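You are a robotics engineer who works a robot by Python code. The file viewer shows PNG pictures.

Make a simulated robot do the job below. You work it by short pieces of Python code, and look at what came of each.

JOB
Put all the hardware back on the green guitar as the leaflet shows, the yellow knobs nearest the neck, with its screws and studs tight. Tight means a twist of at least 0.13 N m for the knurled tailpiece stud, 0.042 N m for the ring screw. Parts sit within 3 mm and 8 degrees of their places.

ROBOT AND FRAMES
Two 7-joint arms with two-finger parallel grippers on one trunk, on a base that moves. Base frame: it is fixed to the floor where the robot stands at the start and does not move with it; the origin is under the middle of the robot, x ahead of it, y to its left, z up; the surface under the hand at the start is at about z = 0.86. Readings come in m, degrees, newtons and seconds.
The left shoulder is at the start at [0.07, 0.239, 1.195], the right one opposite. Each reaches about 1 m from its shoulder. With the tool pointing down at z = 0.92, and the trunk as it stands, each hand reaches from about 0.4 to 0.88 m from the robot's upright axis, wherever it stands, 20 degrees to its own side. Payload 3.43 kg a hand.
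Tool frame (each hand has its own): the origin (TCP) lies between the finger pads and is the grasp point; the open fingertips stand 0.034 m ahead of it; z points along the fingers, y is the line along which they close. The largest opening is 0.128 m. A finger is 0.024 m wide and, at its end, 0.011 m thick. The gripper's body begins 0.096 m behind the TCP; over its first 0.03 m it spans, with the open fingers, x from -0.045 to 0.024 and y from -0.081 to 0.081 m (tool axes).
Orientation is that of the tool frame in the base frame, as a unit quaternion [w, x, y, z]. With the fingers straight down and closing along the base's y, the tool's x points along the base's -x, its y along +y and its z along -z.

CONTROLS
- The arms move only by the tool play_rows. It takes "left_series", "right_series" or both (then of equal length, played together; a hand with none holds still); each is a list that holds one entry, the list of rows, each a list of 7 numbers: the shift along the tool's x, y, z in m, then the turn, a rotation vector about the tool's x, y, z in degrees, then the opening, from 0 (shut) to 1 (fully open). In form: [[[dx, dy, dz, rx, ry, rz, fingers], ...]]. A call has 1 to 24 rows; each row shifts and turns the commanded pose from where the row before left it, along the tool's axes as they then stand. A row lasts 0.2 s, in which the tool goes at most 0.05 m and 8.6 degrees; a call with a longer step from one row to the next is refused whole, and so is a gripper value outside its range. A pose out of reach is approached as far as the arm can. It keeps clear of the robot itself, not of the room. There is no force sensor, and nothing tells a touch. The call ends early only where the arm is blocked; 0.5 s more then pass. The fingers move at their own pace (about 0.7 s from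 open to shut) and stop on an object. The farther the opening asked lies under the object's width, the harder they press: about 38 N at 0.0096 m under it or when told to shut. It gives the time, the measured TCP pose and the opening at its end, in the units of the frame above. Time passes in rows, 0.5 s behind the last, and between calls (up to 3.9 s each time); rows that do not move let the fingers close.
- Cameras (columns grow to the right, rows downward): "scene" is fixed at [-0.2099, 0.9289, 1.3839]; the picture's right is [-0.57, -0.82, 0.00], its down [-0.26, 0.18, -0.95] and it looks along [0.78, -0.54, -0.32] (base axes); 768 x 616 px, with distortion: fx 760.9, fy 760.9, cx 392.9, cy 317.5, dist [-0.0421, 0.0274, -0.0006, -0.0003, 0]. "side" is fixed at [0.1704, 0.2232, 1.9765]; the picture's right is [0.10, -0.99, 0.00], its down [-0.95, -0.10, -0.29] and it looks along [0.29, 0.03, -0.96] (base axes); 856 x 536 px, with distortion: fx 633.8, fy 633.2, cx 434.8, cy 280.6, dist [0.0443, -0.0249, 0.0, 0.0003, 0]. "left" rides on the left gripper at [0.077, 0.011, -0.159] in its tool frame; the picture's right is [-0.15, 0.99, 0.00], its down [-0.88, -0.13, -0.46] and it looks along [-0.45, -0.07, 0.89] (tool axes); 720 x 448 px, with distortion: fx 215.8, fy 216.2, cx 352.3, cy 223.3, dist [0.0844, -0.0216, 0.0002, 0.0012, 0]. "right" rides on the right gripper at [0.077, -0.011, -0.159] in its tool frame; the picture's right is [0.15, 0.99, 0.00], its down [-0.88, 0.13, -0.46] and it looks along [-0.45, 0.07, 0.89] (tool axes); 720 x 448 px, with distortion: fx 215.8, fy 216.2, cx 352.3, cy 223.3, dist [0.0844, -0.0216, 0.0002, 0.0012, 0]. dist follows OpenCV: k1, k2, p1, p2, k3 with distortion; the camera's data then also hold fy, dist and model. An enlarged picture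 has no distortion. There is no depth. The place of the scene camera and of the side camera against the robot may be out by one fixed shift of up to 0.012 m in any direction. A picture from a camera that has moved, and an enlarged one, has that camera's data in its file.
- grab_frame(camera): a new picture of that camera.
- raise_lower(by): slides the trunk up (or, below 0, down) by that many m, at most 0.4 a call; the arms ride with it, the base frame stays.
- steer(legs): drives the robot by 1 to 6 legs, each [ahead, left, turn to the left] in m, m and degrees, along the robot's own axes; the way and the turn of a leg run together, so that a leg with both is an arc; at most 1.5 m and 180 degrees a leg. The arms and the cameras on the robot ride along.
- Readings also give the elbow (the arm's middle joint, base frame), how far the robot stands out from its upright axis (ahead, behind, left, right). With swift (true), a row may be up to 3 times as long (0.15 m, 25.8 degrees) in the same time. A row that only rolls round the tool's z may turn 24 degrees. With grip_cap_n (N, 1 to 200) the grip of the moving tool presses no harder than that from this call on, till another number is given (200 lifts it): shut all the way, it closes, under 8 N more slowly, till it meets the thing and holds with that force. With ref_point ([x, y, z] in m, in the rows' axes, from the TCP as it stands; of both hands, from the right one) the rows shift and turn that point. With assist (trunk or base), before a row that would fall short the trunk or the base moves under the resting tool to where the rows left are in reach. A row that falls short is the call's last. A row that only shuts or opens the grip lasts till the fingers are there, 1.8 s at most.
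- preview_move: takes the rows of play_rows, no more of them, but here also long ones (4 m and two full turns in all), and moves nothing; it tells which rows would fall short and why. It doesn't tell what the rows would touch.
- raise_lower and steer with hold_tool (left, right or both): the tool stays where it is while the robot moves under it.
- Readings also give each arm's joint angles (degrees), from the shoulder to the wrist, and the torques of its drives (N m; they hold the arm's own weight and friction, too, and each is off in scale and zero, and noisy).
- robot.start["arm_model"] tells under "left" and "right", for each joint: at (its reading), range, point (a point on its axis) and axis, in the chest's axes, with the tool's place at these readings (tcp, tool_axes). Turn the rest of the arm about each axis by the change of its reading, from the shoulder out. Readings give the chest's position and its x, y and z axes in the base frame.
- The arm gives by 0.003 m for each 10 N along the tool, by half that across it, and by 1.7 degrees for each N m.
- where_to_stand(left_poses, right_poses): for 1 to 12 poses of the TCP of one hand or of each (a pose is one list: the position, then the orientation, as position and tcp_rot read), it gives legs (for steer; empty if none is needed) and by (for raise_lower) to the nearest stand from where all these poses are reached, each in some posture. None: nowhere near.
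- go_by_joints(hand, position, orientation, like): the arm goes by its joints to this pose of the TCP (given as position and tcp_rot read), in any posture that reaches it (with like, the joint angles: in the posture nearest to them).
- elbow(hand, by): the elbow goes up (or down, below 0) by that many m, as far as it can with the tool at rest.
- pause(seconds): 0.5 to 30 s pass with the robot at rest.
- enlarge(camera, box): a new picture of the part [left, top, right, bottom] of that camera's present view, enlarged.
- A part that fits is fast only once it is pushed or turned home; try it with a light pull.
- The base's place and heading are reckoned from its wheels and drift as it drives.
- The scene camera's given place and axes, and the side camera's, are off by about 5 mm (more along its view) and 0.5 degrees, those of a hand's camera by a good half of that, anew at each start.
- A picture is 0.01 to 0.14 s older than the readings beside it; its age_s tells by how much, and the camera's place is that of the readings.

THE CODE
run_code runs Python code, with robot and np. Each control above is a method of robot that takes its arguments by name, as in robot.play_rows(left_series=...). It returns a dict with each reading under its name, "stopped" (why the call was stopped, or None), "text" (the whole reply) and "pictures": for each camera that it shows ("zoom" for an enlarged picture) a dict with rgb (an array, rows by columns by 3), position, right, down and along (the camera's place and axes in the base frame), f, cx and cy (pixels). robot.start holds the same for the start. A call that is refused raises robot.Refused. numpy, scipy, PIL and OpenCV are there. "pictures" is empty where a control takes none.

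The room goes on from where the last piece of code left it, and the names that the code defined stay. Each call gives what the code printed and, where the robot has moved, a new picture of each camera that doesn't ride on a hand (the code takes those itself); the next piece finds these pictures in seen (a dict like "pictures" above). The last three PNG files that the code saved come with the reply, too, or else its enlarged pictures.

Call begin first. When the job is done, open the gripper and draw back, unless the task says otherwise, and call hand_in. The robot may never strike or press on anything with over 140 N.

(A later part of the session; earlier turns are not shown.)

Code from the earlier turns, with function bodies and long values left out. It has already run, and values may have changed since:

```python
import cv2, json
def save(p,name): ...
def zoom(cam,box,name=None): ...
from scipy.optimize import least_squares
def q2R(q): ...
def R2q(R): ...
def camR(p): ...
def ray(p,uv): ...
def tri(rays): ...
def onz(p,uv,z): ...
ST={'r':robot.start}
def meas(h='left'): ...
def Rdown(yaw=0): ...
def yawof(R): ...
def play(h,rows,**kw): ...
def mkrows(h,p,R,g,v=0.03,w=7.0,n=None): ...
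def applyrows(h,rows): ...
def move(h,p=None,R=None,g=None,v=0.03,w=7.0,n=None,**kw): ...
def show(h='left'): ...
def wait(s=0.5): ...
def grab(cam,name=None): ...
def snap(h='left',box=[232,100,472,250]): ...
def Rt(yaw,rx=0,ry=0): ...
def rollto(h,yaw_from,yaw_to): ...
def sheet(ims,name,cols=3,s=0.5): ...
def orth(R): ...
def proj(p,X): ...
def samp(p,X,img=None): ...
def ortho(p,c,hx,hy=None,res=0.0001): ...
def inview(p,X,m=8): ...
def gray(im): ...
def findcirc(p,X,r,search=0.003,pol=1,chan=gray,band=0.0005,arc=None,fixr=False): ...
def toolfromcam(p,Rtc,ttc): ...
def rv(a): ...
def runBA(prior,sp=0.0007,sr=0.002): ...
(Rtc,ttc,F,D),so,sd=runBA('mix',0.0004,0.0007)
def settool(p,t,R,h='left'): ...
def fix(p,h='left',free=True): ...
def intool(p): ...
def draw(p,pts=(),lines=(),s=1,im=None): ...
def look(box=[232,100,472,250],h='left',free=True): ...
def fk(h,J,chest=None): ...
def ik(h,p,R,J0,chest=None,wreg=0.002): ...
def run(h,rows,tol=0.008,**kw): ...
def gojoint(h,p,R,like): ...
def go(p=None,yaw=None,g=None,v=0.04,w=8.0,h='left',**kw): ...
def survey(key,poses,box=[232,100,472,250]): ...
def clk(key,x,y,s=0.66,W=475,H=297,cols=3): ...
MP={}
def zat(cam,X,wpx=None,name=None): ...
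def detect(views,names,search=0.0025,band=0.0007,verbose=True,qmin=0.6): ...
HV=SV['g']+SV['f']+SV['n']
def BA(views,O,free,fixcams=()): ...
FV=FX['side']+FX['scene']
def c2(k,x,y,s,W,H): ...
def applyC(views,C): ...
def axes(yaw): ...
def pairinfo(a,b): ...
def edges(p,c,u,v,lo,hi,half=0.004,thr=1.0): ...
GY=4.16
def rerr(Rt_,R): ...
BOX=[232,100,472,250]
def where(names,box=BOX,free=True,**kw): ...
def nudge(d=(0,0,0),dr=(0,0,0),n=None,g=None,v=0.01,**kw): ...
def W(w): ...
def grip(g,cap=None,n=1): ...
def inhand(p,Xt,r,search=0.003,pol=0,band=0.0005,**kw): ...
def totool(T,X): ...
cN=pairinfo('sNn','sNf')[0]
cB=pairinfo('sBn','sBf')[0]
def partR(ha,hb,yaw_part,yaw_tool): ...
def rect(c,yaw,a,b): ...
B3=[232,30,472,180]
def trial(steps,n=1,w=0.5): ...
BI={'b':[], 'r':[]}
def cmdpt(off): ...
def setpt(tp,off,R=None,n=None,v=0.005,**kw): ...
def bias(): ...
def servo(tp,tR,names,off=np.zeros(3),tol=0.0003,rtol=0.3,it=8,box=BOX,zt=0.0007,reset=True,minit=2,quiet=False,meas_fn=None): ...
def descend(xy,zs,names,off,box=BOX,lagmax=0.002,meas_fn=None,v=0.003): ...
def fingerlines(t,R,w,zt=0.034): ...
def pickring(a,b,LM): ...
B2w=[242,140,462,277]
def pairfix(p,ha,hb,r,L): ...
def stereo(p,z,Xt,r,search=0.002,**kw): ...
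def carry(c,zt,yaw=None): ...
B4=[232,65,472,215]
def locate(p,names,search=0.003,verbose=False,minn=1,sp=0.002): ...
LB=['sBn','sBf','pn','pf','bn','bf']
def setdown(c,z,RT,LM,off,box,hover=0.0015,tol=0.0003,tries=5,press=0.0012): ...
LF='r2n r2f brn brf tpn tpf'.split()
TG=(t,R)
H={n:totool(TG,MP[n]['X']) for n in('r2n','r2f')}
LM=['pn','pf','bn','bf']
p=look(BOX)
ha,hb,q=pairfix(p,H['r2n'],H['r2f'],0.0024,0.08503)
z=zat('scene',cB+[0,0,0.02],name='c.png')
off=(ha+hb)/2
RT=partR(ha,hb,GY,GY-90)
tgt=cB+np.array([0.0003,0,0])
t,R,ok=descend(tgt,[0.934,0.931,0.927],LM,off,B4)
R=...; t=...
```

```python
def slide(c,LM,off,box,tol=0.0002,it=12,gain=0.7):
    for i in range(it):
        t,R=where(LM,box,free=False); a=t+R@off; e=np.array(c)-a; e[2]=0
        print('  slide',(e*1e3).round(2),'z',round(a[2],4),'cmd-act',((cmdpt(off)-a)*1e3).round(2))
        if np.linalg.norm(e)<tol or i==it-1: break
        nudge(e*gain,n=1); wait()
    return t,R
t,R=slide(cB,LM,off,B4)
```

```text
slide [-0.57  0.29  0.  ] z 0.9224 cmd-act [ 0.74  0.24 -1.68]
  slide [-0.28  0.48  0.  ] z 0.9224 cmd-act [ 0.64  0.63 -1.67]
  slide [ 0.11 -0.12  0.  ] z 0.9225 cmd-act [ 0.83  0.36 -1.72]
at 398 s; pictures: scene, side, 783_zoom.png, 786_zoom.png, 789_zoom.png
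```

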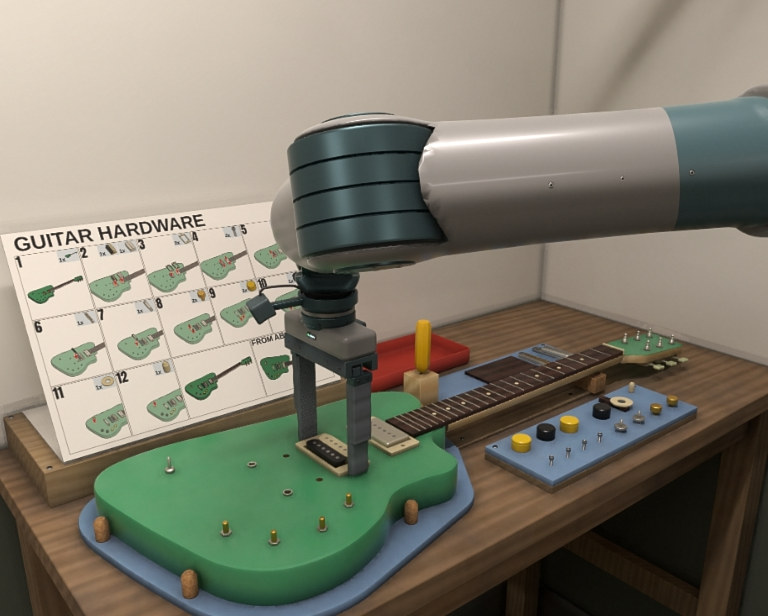

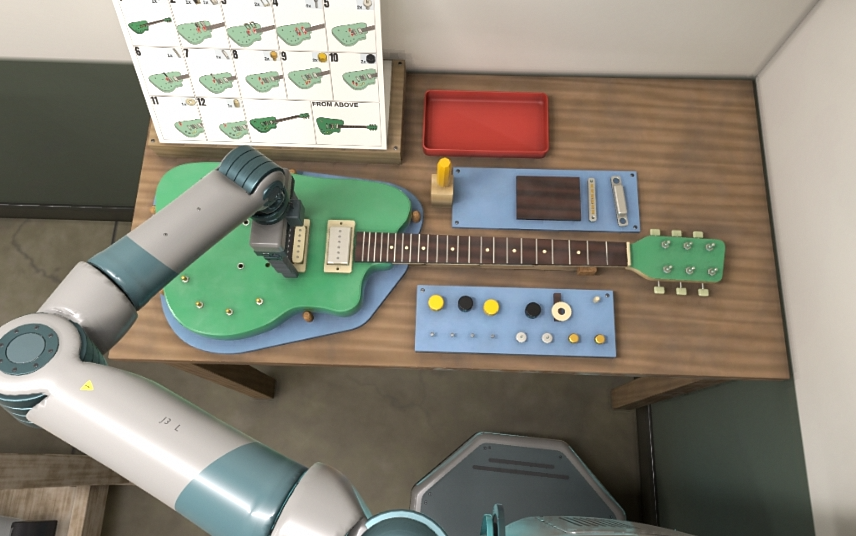

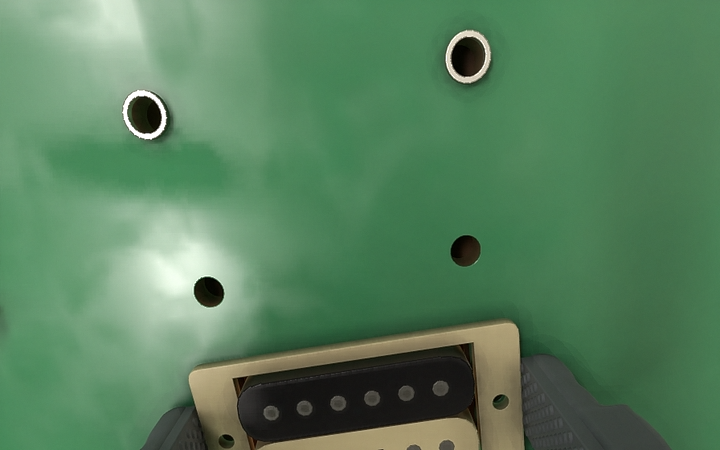

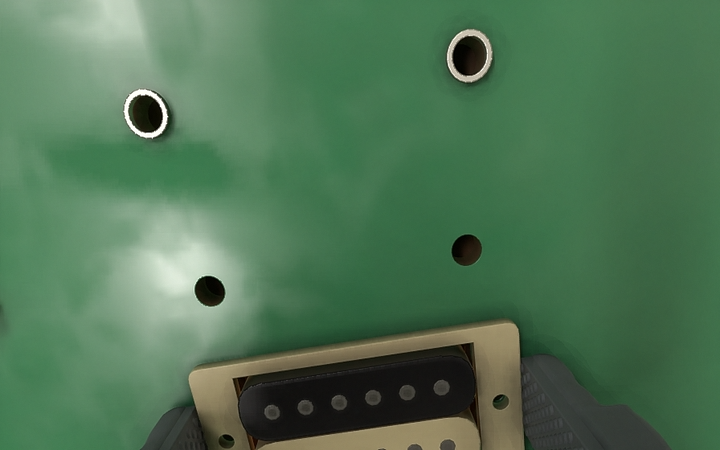

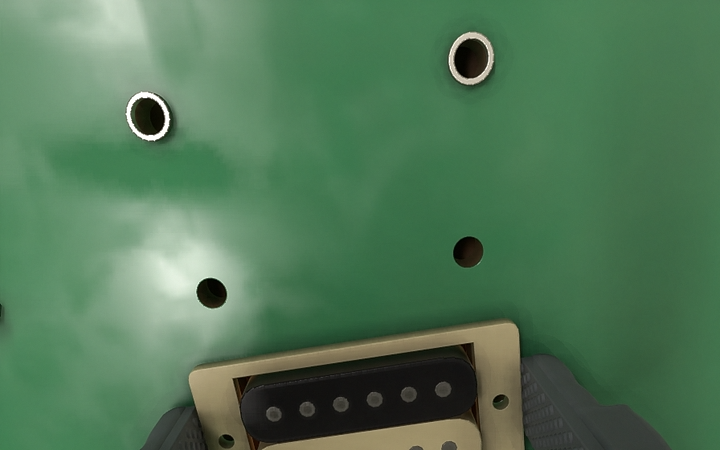

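```python
grip(W(0.106)); nudge([0,0,0.03],v=0.01); wait()
t,R=where(LM,[232,90,472,240]); p=ST['p']
for n,m in(('r2n','sBn'),('r2f','sBf')):
    X=MP[m]['X'].copy(); X[2]=0.9226; d=findcirc(p,X,0.0024,0.002,pol=0); print(n,(d['X']-X)*1e3,d['q']); MP[n]['X']=d['X']
go([0.5,0.45,1.01],g=W(0.02)); go([0.40,0.25,1.0],GY); s1=MP['S1']['X']; go([s1[0],s1[1],0.95],v=0.02); wait()
p=look([292,135,412,210]); save(p,'a.png'); NS=[look()]
z=zat('scene',MP['S2']['X'],wpx=64,name='b.png'); zs=zat('side',MP['S2']['X'],wpx=72,name='c.png')
```

```text
r2n [-0.1236  0.2765  0.    ] 1.0
r2f [-0.1461  0.1881  0.    ] 1.0
at 407 s; pictures: scene, side, a.png, b.png, c.png
```

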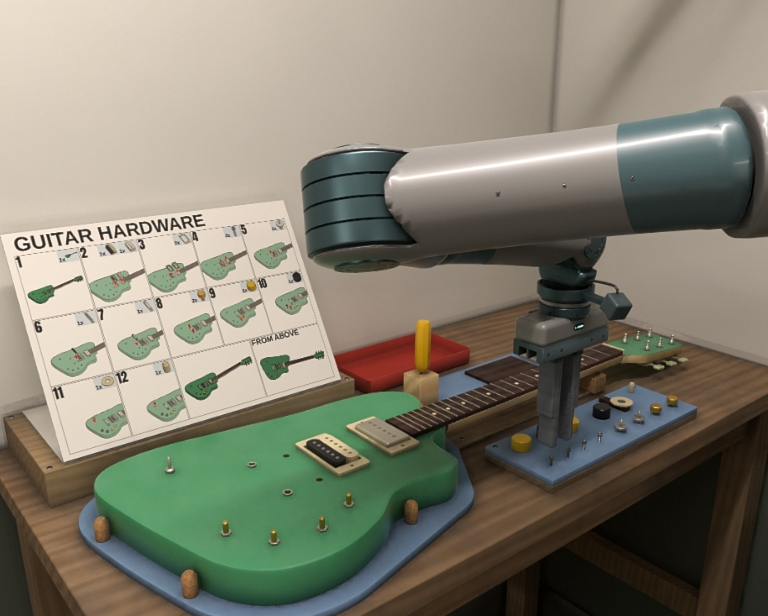

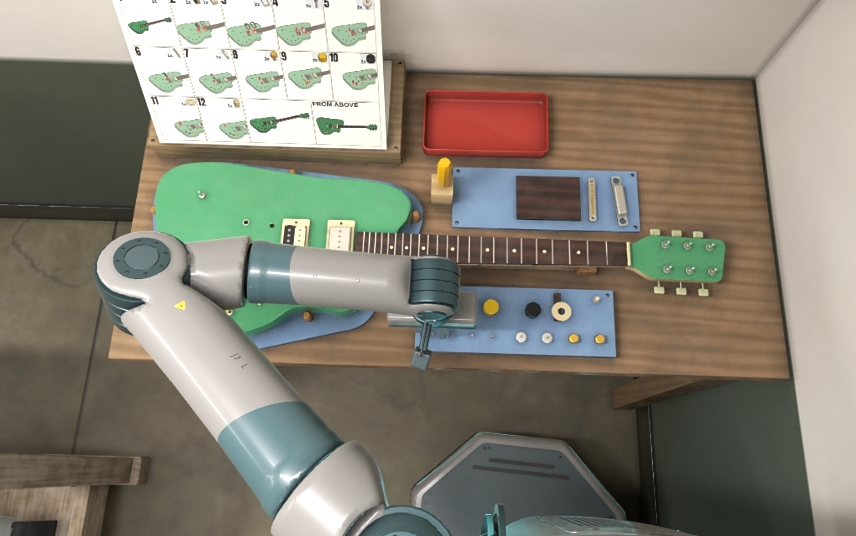

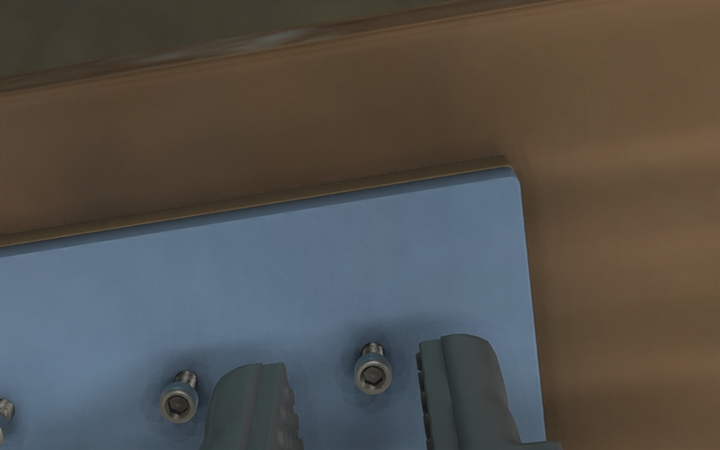

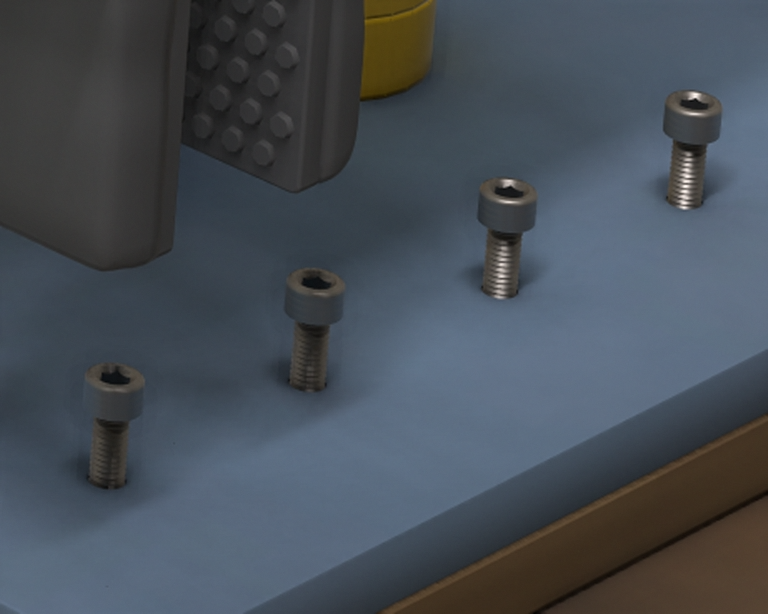

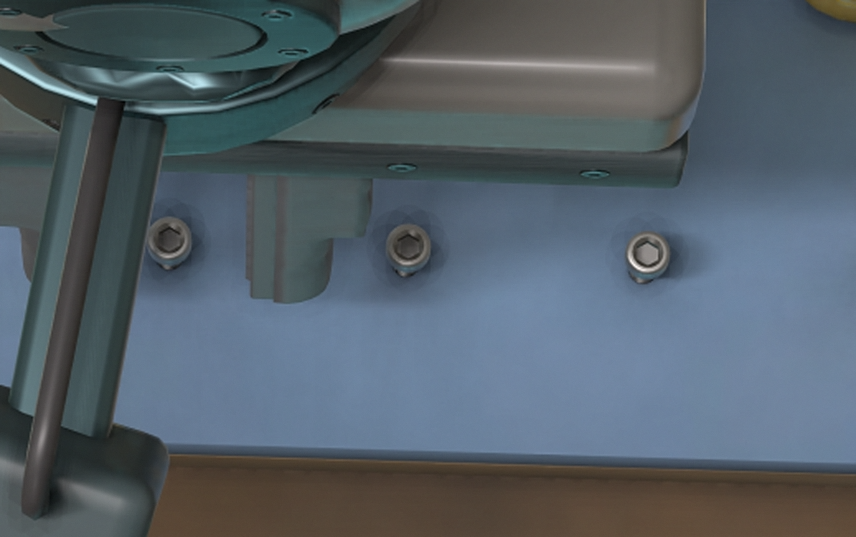

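```python
for n,a,b in[('S1',(114,376),(169,238)),('S2',(315,280),(408,245)),('S3',(508,190),(648,253))]:
    X,e=tri([ray(z,a),ray(zs,b)]); print(n,X,e[0]*1e3); MP[n]['X']=X
MP['S4']['X']=onz(z,(693,102),MP['S3']['X'][2]); print(MP['S4']['X'])
up=np.array([0,0,1.])
def zof(p,uv,X): return tri([ray(p,uv),(np.array(X,float),up)])[0][2]
print('mat z',zof(z,(308,381),MP['S2']['X']),'head bottom',zof(z,(313,311),MP['S2']['X']))
def widths(p,X,lo,hi,thr=1.0,half=0.0003):
    d=np.array(X)-p['position']; d[2]=0; d/=np.linalg.norm(d); s=np.cross(up,d)
    return edges(p,X,s,up,lo,hi,half,thr)
X=MP['S3']['X']; print('head',widths(z,X-[0,0,.002],-.005,.005,0.5)); print('shank',widths(z,X-[0,0,.008],-.005,.005,0.5))
for n in('Y1','K1','Y2','K2','T1','T2'):
    p=FV[12] if n in('Y1','K1','Y2') else FV[13]; X=MP[n]['X']; print(n,widths(p,X-[0,0,.004],-.018,.018,1.5))
p=FV[12]; save(cv2.resize(p['rgb'][150:420,20:480],None,fx=2.5,fy=2.5,interpolation=cv2.INTER_CUBIC),'a.png')
p=FV[13]; save(cv2.resize(p['rgb'][150:480,200:660],None,fx=2.5,fy=2.5,interpolation=cv2.INTER_CUBIC),'b.png')
```

```text
S1 [0.3918 0.2477 0.8932] 0.011718808212841174
S2 [0.3943 0.2128 0.8933] 0.021905260633836438
S3 [0.3968 0.1778 0.8931] 0.08642976023420278
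[0.3995 0.1429 0.8931]
mat z 0.880576294234181 head bottom 0.8894295755854765
head [(-4.6, 0.8), (-3.2, 6.6), (-1.25, 0.9), (-0.75, 0.7), (0.25, 0.8), (1.35, 0.9), (1.9, 0.7), (2.7, 1.2), (3.3, 5.1)]
shank [(-4.8, 0.6), (-3.55, 0.8), (-1.85, 5.7), (-0.5, 9.5), (0.4, 9.0), (1.95, 6.1), (2.75, 0.5), (4.65, 0.6)]
Y1 [(-12.9, 4.1), (-10.4, 4.5), (11.45, 4.6), (13.65, 4.8)]
K1 [(-12.75, 8.4), (13.4, 4.8), (13.95, 11.6)]
Y2 [(-12.9, 5.3), (-10.15, 4.0), (1.9, 2.7), (2.4, 2.1), (10.4, 2.7), (11.05, 4.2), (13.65, 5.8)]
K2 [(-13.7, 7.4), (-8.55, 1.7), (12.4, 4.4), (13.05, 12.4)]
T1 [(-9.35, 5.9), (-5.0, 3.8), (-1.4, 7.5), (-0.85, 4.6), (0.8, 1.6), (1.6, 1.8), (2.65, 3.2), (7.6, 8.2)]
T2 [(-9.55, 8.0), (-6.5, 1.6), (-5.55, 6.2), (-2.7, 5.3), (-1.25, 5.7), (-0.25, 2.3), (0.35, 3.0), (1.95, 2.2), (2.95, 6.5), (4.3, 1.6), (7.4, 7.9)]
at 407 s; pictures: a.png, b.png
```

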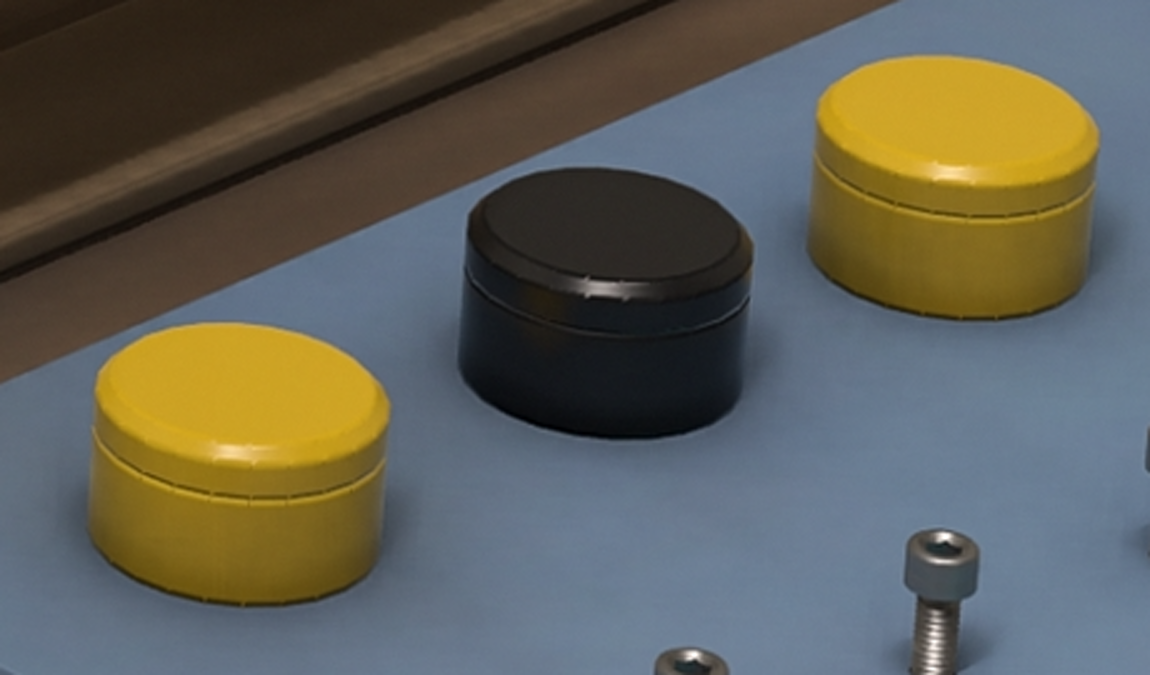

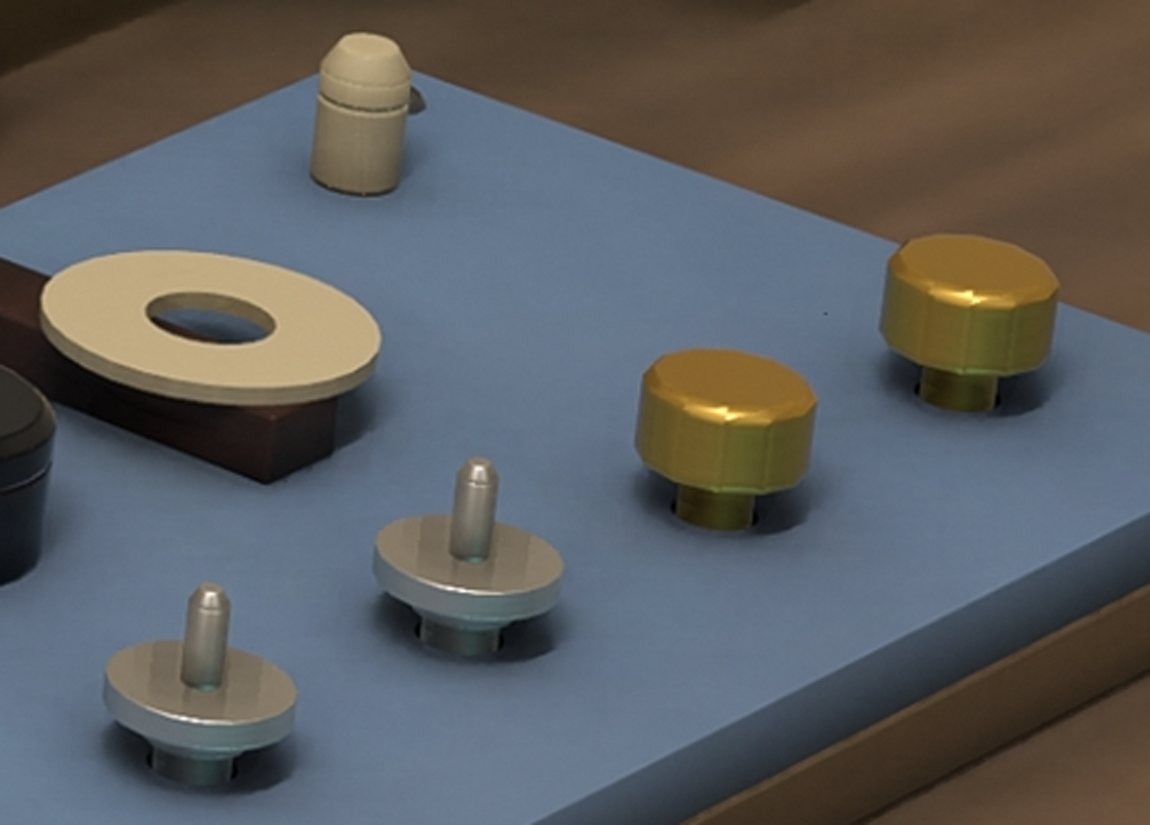

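```python
def fararc(p,X,half=80):
    d=np.array(X)-p['position']; a=np.degrees(np.arctan2(d[1],d[0])); return (a-half,a+half)
def detect(views,names,search=0.0025,band=0.0007,verbose=True,qmin=0.6):
    O=[]
    for k,p in enumerate(views):
        s=''
        for n in names:
            X=MP[n]['X']; r=MP[n]['r']
            if not all(inview(p,X+np.array(d)*r*1.2,3) for d in([1,0,0],[-1,0,0],[0,1,0],[0,-1,0])): continue
            if MP[n].get('far'): d=findcirc(p,X,r,search,pol=0,band=band,arc=fararc(p,X),fixr=True)
            else: d=findcirc(p,X,r,search,pol=1 if n in F else 0,band=band)
            if d and d['q']>qmin and d['st']>0.5: O.append((k,n,d['uv'],d['r'])); s+=f" {n}:{((d['X']-X)[:2]*1e3).round(1)}q{d['q']:.2f}"
        if verbose: print(k,s)
    return O
KN=['Y1','K1','Y2','K2']; SC=['S1','S2','S3','S4']
for n in KN: MP[n].update(r=0.01325,far=True); MP[n]['X'][2]=0.895
for n in SC: MP[n].update(r=0.00325,far=True); MP[n]['X'][2]=0.8927
for n in('T1','T2'): MP[n].update(r=0.0084,far=True); MP[n]['X'][2]=0.8935
views=HV[11:17]+NS+[FV[2],FV[3]]
O=detect(views,KN+SC+['T1','T2','P1','P2','W'],search=0.002)
(Xs,Dv,Dc,C),e=BA([dict(v) for v in views],O,KN+SC+['T1','T2']); print(np.abs(e).mean(),[(o[0],o[1],x.round(1)) for o,x in zip(O,e) if np.abs(x).max()>0.6],Dc)
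for n in Xs: print(n,Xs[n],(Xs[n]-MP[n]['X'])*1e3)
```

```text
0  K2:[-0.6 -0. ]q0.85 P1:[-0. -0.]q0.99 P2:[ 0. -0.]q0.96 W:[-0.  0.]q0.99
1  Y1:[-0.3 -0.2]q0.97 K1:[-0.   0.1]q0.90 Y2:[ 0.1 -0.4]q0.98
2  Y1:[-0.1  0.6]q0.88 K1:[0.1 0.6]q0.98 Y2:[0.2 0.2]q0.78 S3:[-0.2  0.2]q0.62 P1:[ 0. -0.]q0.99
3  Y2:[0.3 0.7]q1.00 K2:[-0.4  0.2]q0.98 T1:[-0.8 -0.5]q0.75 P1:[-0.  0.]q1.00 P2:[0. 0.]q1.00 W:[ 0. -0.]q0.90
4  Y2:[-0.2  0.6]q0.97 P1:[ 0. -0.]q1.00 P2:[-0.  0.]q1.00 W:[ 0. -0.]q0.97
5  Y1:[-0.6 -0.1]q1.00 Y2:[-0.4 -0.5]q0.98 K2:[-0.8 -0.7]q0.93 P2:[-0.2 -0.7]q0.74
6  S4:[0.4 0.3]q0.72
7  Y1:[-0.   0.8]q0.97 K1:[0.2 0.9]q0.95 Y2:[0.3 0.4]q0.93 P1:[-0. -0.]q1.00
8  K2:[-0.3  0.1]q0.98 T1:[-0.8 -0.4]q0.83 T2:[-0.7 -0.8]q0.85 P1:[-0.1  0. ]q1.00 P2:[-0. -0.]q1.00 W:[0. 0.]q0.97
0.05181270986994331 [] {'side': array([-0.0014,  0.0063, -0.0037, -0.0058, -0.002 , -0.0012])}
Y1 [0.4489 0.2466 0.8958] [-0.3255  0.3922  0.7556]
K1 [0.4527 0.1948 0.8955] [-0.0263  0.6087  0.4703]
Y2 [0.4507 0.1492 0.8958] [-0.0104  0.2754  0.7618]
K2 [0.453  0.0759 0.8954] [-0.5142  0.0998  0.3974]
S1 [0.3918 0.2477 0.8927] [0. 0. 0.]
S2 [0.3943 0.2128 0.8927] [0. 0. 0.]
S3 [0.3966 0.1781 0.8927] [-0.1587  0.2208 -0.0347]
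S4 [0.3999 0.1432 0.8927] [0.4311 0.2707 0.0344]
T1 [0.41   0.0029 0.8921] [-0.4909 -0.6443 -1.3949]
T2 [ 0.413  -0.0417  0.8935] [-0.7205 -0.731   0.0173]
at 407 s; pictures: none, as the robot has not moved
```

```python
for n in KN: MP[n]['X']=Xs[n].copy(); MP[n]['X'][2]=0.8956
for n in('T1','T2'): MP[n]['X']=Xs[n].copy(); MP[n]['X'][2]=0.8930
LN=KN+['P1','P2','W']
B5=[272,115,512,265]
def pickscrew(n,yaw=GY-90,cap=20):
    c=MP[n]['X']
    go([c[0],c[1],0.96],yaw,g=W(0.018)); go([c[0],c[1],0.94],v=0.01); wait()
    servo([c[0],c[1],0.935],Rdown(yaw),LN,tol=0.0005,it=4,minit=3,box=B5,quiet=True)
    servo([c[0],c[1],0.9222],Rdown(yaw),LN,tol=0.0004,zt=0.0005,it=8,minit=2,box=B5,reset=False,quiet=True)
    p0=ST['p']; w=grip(0,cap); t,R=where(LN,B5); print('w',w,'head in tool',totool((t,R),[c[0],c[1],0.8932])*1e3)
    return (t,R),p0
TG,p0=pickscrew('S1'); save(p0,'a.png')
nudge([0,0,0.012],v=0.003); nudge([0,0,0.02],v=0.005); wait()
p=look([312,165,392,215]); save(p,'b.png'); t,R=where(LN,B5)
z=zat('scene',t+R@[0,0,0.04],wpx=64,name='c.png')
```

```text
servo 2 e [-0.1   0.21  0.51] rot [-0.16  0.06 -0.14] b [-1.32  0.07  0.84] 2 0.09
  servo 7 e [0.36 0.66 0.21] rot [-0.16  0.01 -0.08] b [-1.24 -0.98  0.05] 1 0.0
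w 0.0058 head in tool [ 0.2346  0.4186 30.0747]
at 431 s; pictures: scene, side, a.png, b.png, c.png
```

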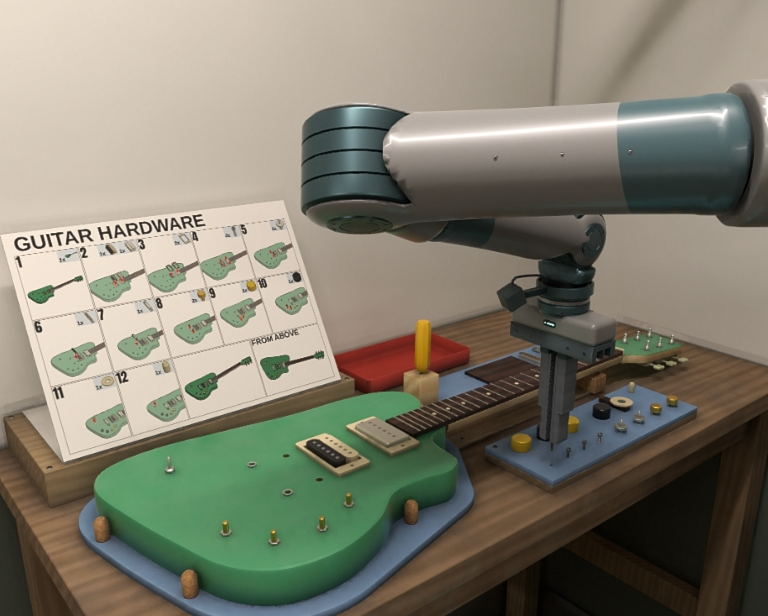

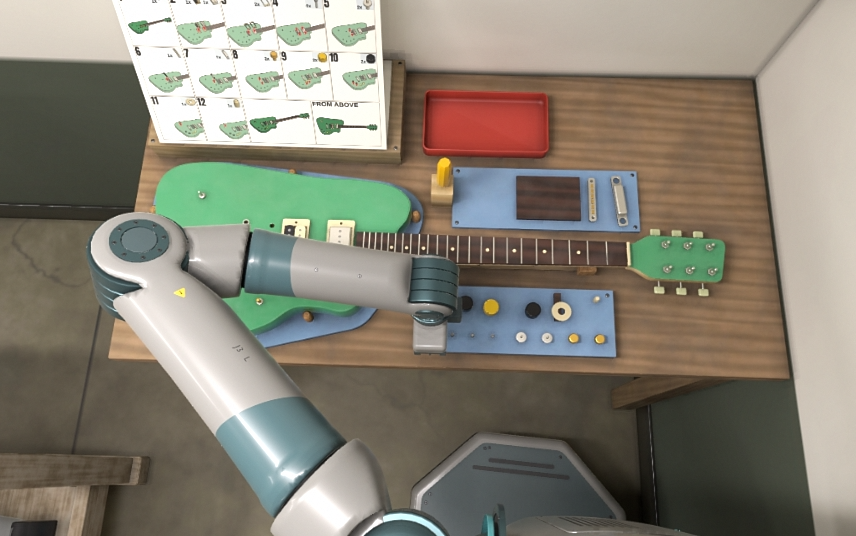

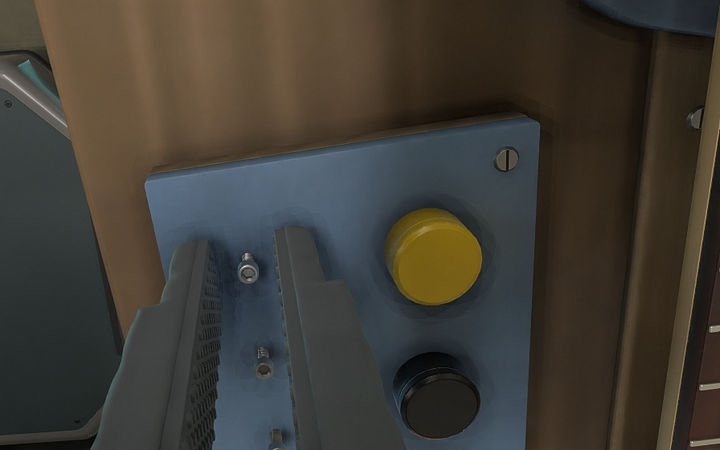

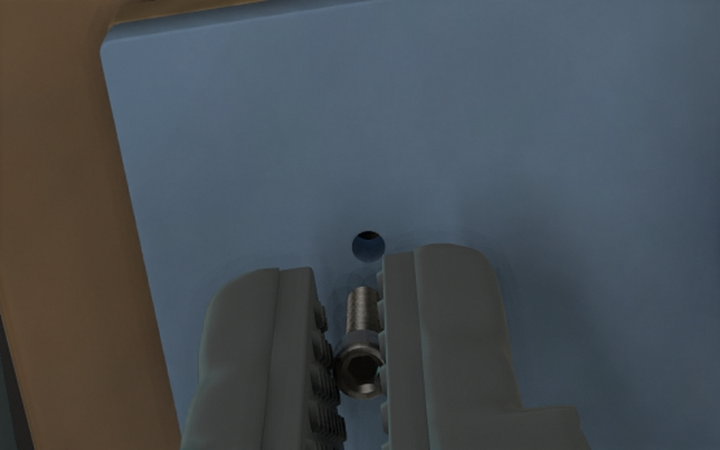

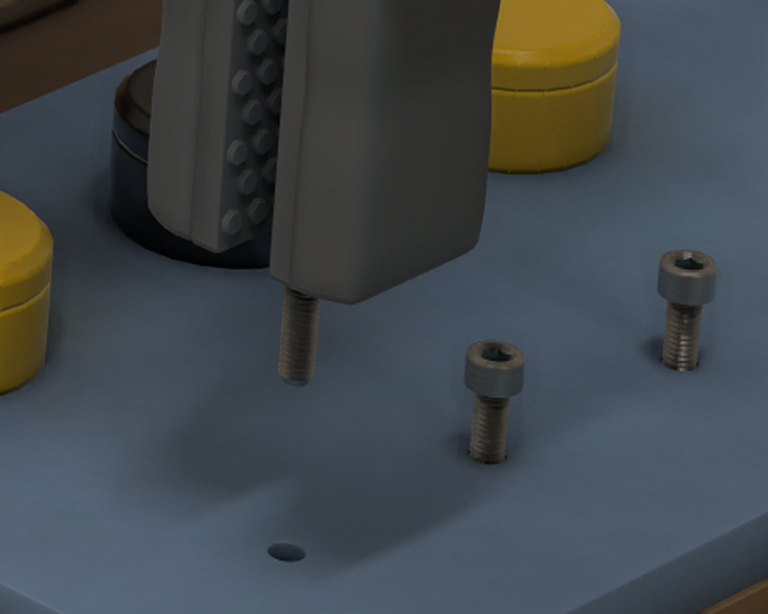

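```python
Y,e=tri([ray(z,(297,379)),(t+R@np.array([0.0002,0,0]),R[:,2])]); print(totool((t,R),Y)*1e3,e)
h=MP['r1n']['X']
go([0.40,0.26,1.0],v=0.02); go([h[0],h[1],1.0]); go([h[0],h[1],0.985],v=0.01); wait()
LR=['r2n','r2f','r1f','pn','pf','bn','bf']
B6=[262,75,502,225]
t,R=where(LR,B6); p=ST['p']; print(p['used'],p['resid'],t); save(p,'a.png')
q=look([312,165,392,215]); settool(q,t,R); z=zat('scene',t+R@[0,0,0.05],wpx=64)
def screwlines(t,R,o,z0,z1,r,p):
    a=t+R@np.array([o[0],o[1],z0]); b=t+R@np.array([o[0],o[1],z1]); s=np.cross(b-a,a-p['position']); s/=np.linalg.norm(s)
    return [[a+s*r,b+s*r],[a-s*r,b-s*r],circ(b,r)]
def circ(c,r,n=36): return [np.array(c)+r*np.array([np.cos(a),np.sin(a),0]) for a in np.linspace(0,2*np.pi,n+1)]
ztip=totool((t,R),t+R@[0,0,0.0461])[2]
save(draw(q,lines=screwlines(t,R,[0.0002,0],0.034,ztip,0.0019,q)+[circ(h,.0024)],s=1.5),'b.png')
save(draw(z,lines=screwlines(t,R,[0.0002,0],0.034,ztip,0.0019,z)+[circ(h,.0024)],s=1.3),'c.png')
```

```text
[ 0.3033  0.1348 52.2497] [np.float64(0.000169871170026063), np.float64(0.00016987117002614533)]
['r2n', 'r2f', 'r1f'] 0.3826259780901182 [0.4837 0.4232 0.9853]
at 435 s; pictures: scene, side, a.png, b.png, c.png
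```

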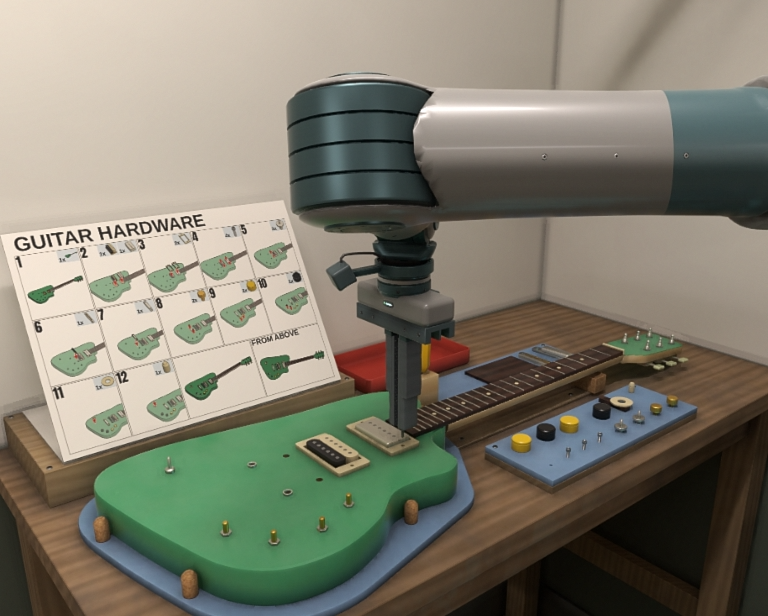

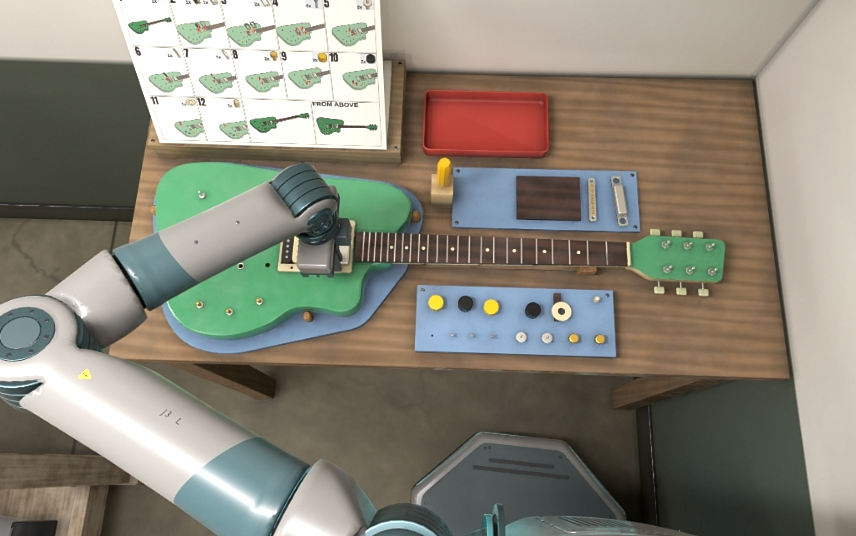

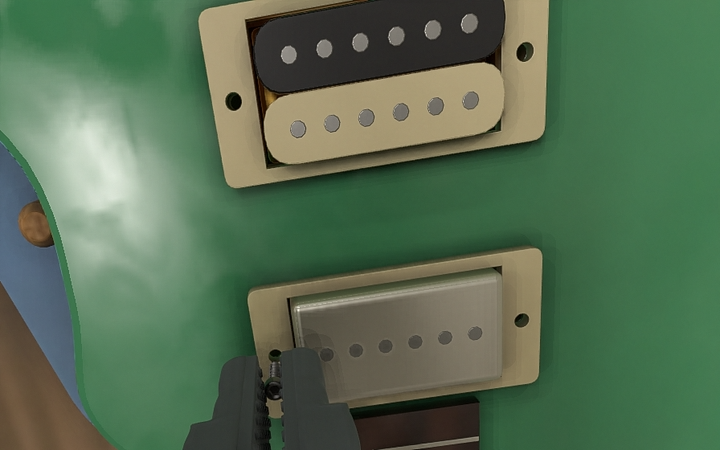

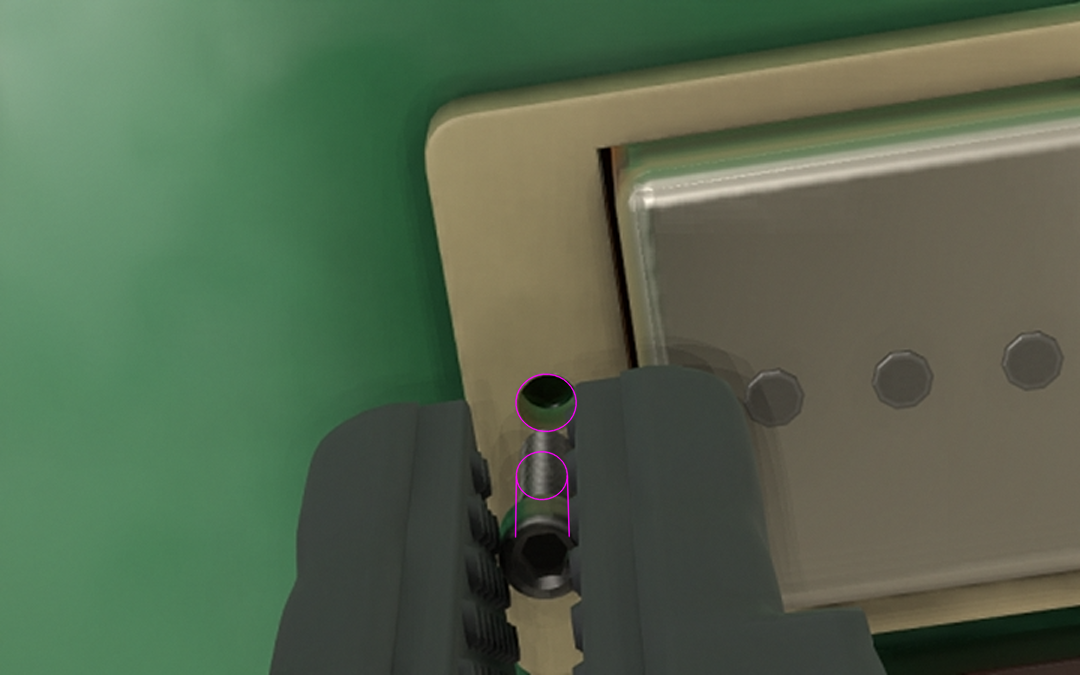

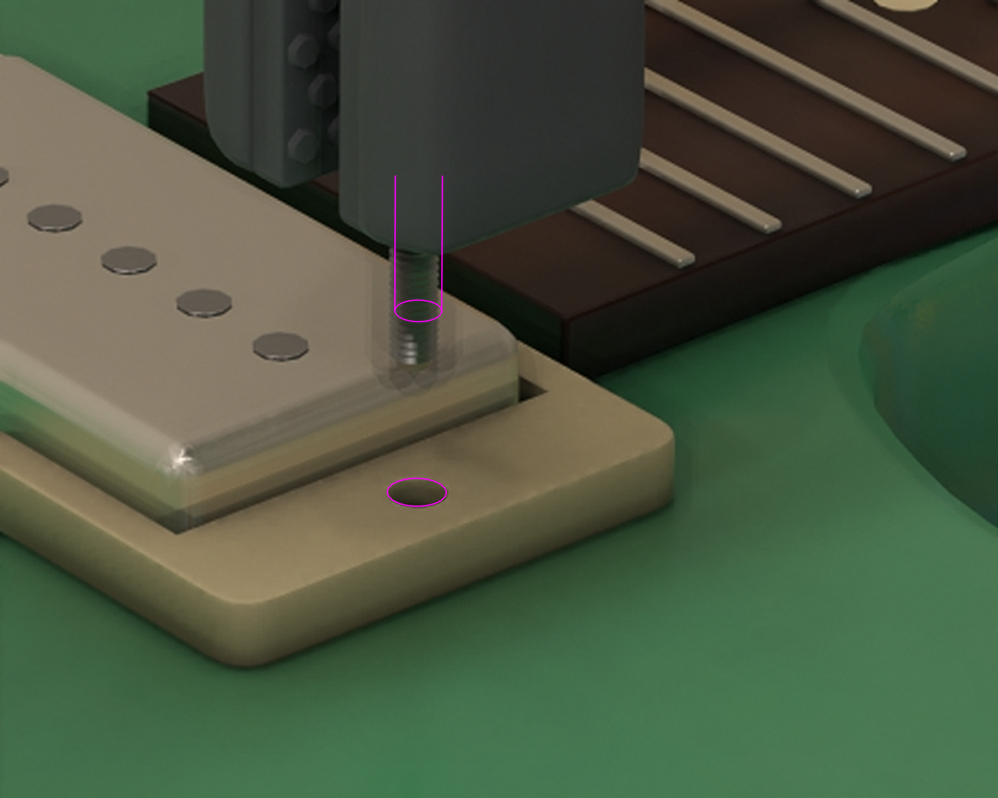

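```python
# refine ring holes: hand view that also sees the body's holes + fixed views
def multi(n,views,r=None,search=0.0015,setit=True):
    rs=[]
    for p in views:
        if not inview(p,MP[n]['X'],15): continue
        d=findcirc(p,MP[n]['X'],r or MP[n]['r'],search,pol=0)
        if d and d['q']>0.75: rs.append(ray(p,d['uv']))
    if len(rs)<2: print(n,'views',len(rs)); return
    X,e=tri(rs); print(n,X,'moved',((X-MP[n]['X'])*1e3).round(2),'res',(np.array(e)*1e3).round(2))
    if setit: MP[n]['X']=X
    return X
go([0.45,0.50,1.03],GY); wait(); where(['pn','pf','bn','bf'],[200,110,470,278]); pa=ST['p']; print(pa['used'],pa['resid'])
go([0.42,0.42,1.05],GY-90); wait()
vs=[pa,zat('side',[0.523,0.466,0.92]),zat('scene',[0.523,0.466,0.92])]
sheet(vs,'a.png',2,0.8)
for n in('r1n','r1f','r2n','r2f'): multi(n,vs); print('   vs body hole',((MP[n]['X']-MP[{'r1n':'sNn','r1f':'sNf','r2n':'sBn','r2f':'sBf'}[n]]['X'])*1e3).round(2))
```

```text
['pn', 'pf', 'bn', 'bf'] 0.1367907873798231
r1n [0.4838 0.423  0.9226] moved [-0.04 -0.12  0.  ] res [0.03 0.03]
   vs body hole [0.13 0.03 6.06]
r1f views 1
   vs body hole [0.1  0.05 6.04]
r2n views 1
   vs body hole [-0.12  0.28  6.04]
r2f views 0
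   vs body hole [-0.15  0.19  6.03]
at 442 s; pictures: scene, side, a.png
```

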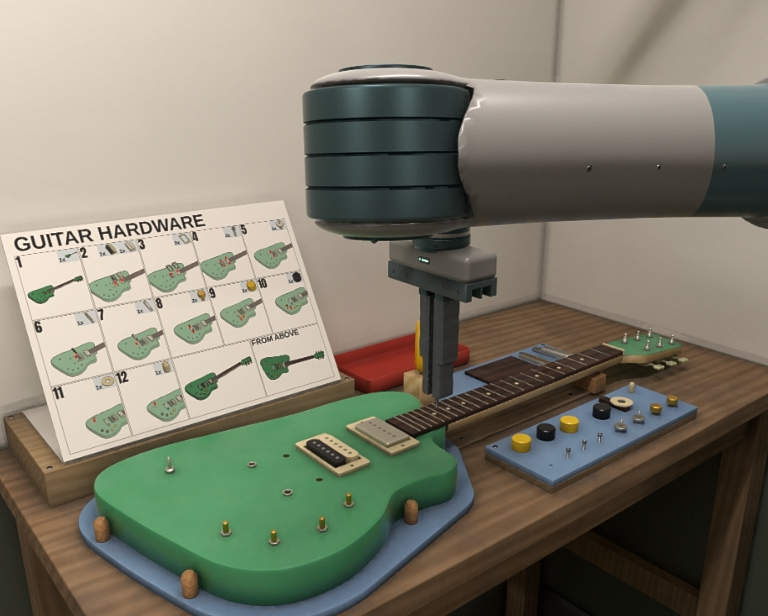

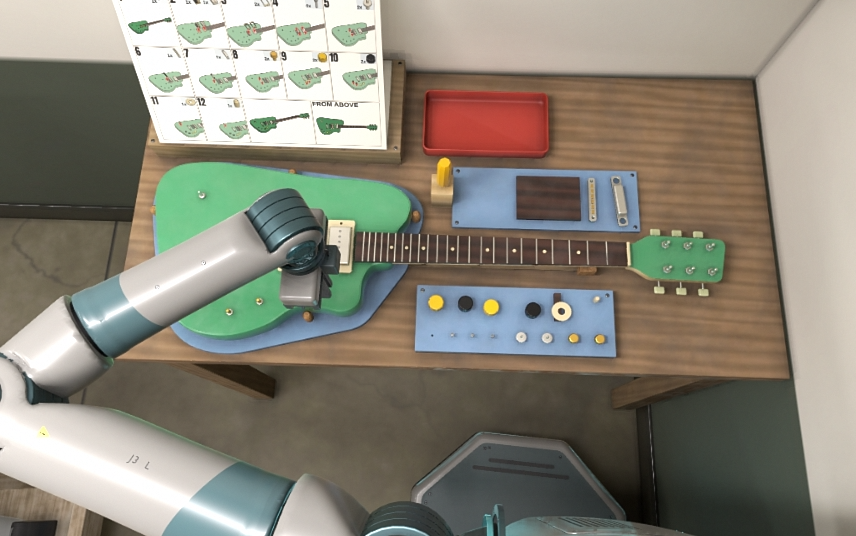

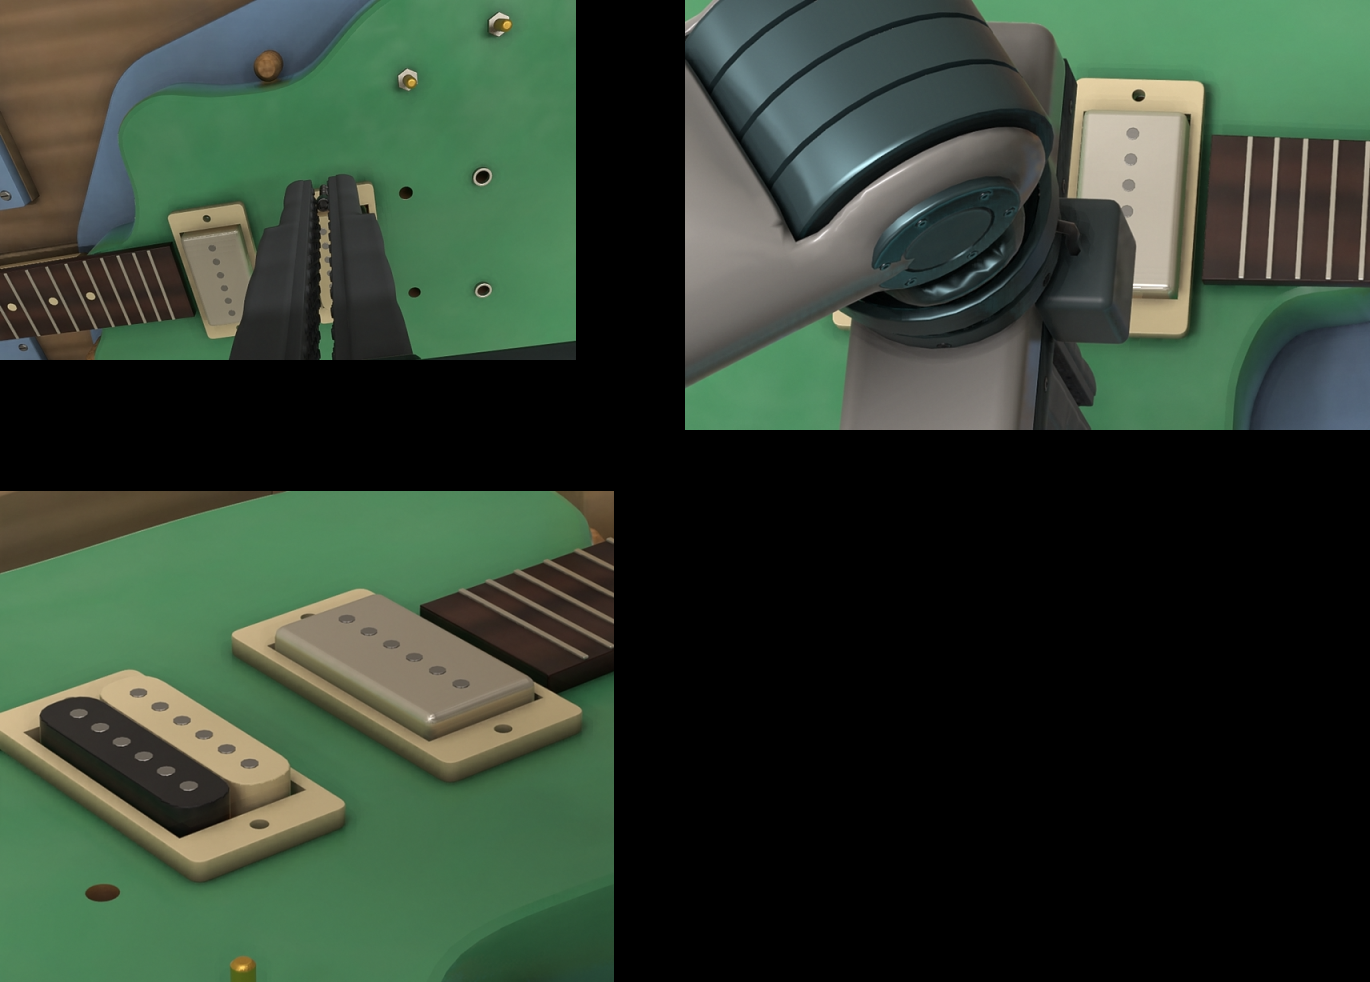

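```python
go([0.528,0.385,1.02]); wait()
LM=['pn','pf','bn','bf']
where(LM,[250,0,490,150]); pa=ST['p']; print(pa['used'],pa['resid']); pb=look([250,70,490,220]); settool(pb,*pa['T'])
RB={'r1n':'sNn','r1f':'sNf','r2n':'sBn','r2f':'sBf'}
for n in RB:
    X=MP[n]['X'].copy(); X[2]=0.9226; d=findcirc(pb,X,0.0024,0.0015,pol=0); print(n,((d['X']-X)*1e3).round(2),'vs body',((d['X']-MP[RB[n]]['X'])*1e3).round(2),d['q']); MP[n]['X']=d['X']
h=MP['r1n']['X']; off=np.array([0.0003,0.0001,0.0522])
go([h[0],h[1],1.0]); go([h[0],h[1],0.982],v=0.01); wait()
LR=['r2n','r2f','r1f','pn','pf','bn','bf']; B6=[252,20,552,208]
t,R=servo([h[0],h[1],0.9252],Rdown(GY-90),LR,off,box=B6,minit=4,it=7,tol=0.0003); save(ST['p'],'a.png')
def screwcheck(t,R,off,h,r=0.0019,rh=0.0024,z0=0.034):
    q=look([322,170,382,208]); settool(q,t,R); z=zat('scene',t+R@off,wpx=48)
    save(np.vstack([draw(q,lines=screwlines(t,R,off,z0,off[2],r,q)+[circ(h,rh)]),q['rgb']]),'b.png')
    save(np.hstack([draw(z,lines=screwlines(t,R,off,z0,off[2],r,z)+[circ(h,rh)]),z['rgb']]),'c.png')
    return q,z
q,z=screwcheck(t,R,off,h)
```

```text
Traceback (most recent call last):
  File "code49", line 4, in <module>
    where(LM,[250,0,490,150]); pa=ST['p']; print(pa['used'],pa['resid']); pb=look([250,70,490,220]); settool(pb,*pa['T'])
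    ~~~~~^^^^^^^^^^^^^^^^^^^^
  File "code26", line 19, in where
    p=look(box,free=free); t,R=locate(p,names,**kw); ST['p']=p; return t,R
                               ~~~~~~^^^^^^^^^^^^^^
  File "code39", line 6, in locate
    if len(O)<minn: raise RuntimeError('no landmarks')
                    ^^^^^^^^^^^^^^^^^^^^^^^^^^^^^^^^^^
RuntimeError: no landmarks
at 444 s; pictures: scene, side, 872_zoom.png
```

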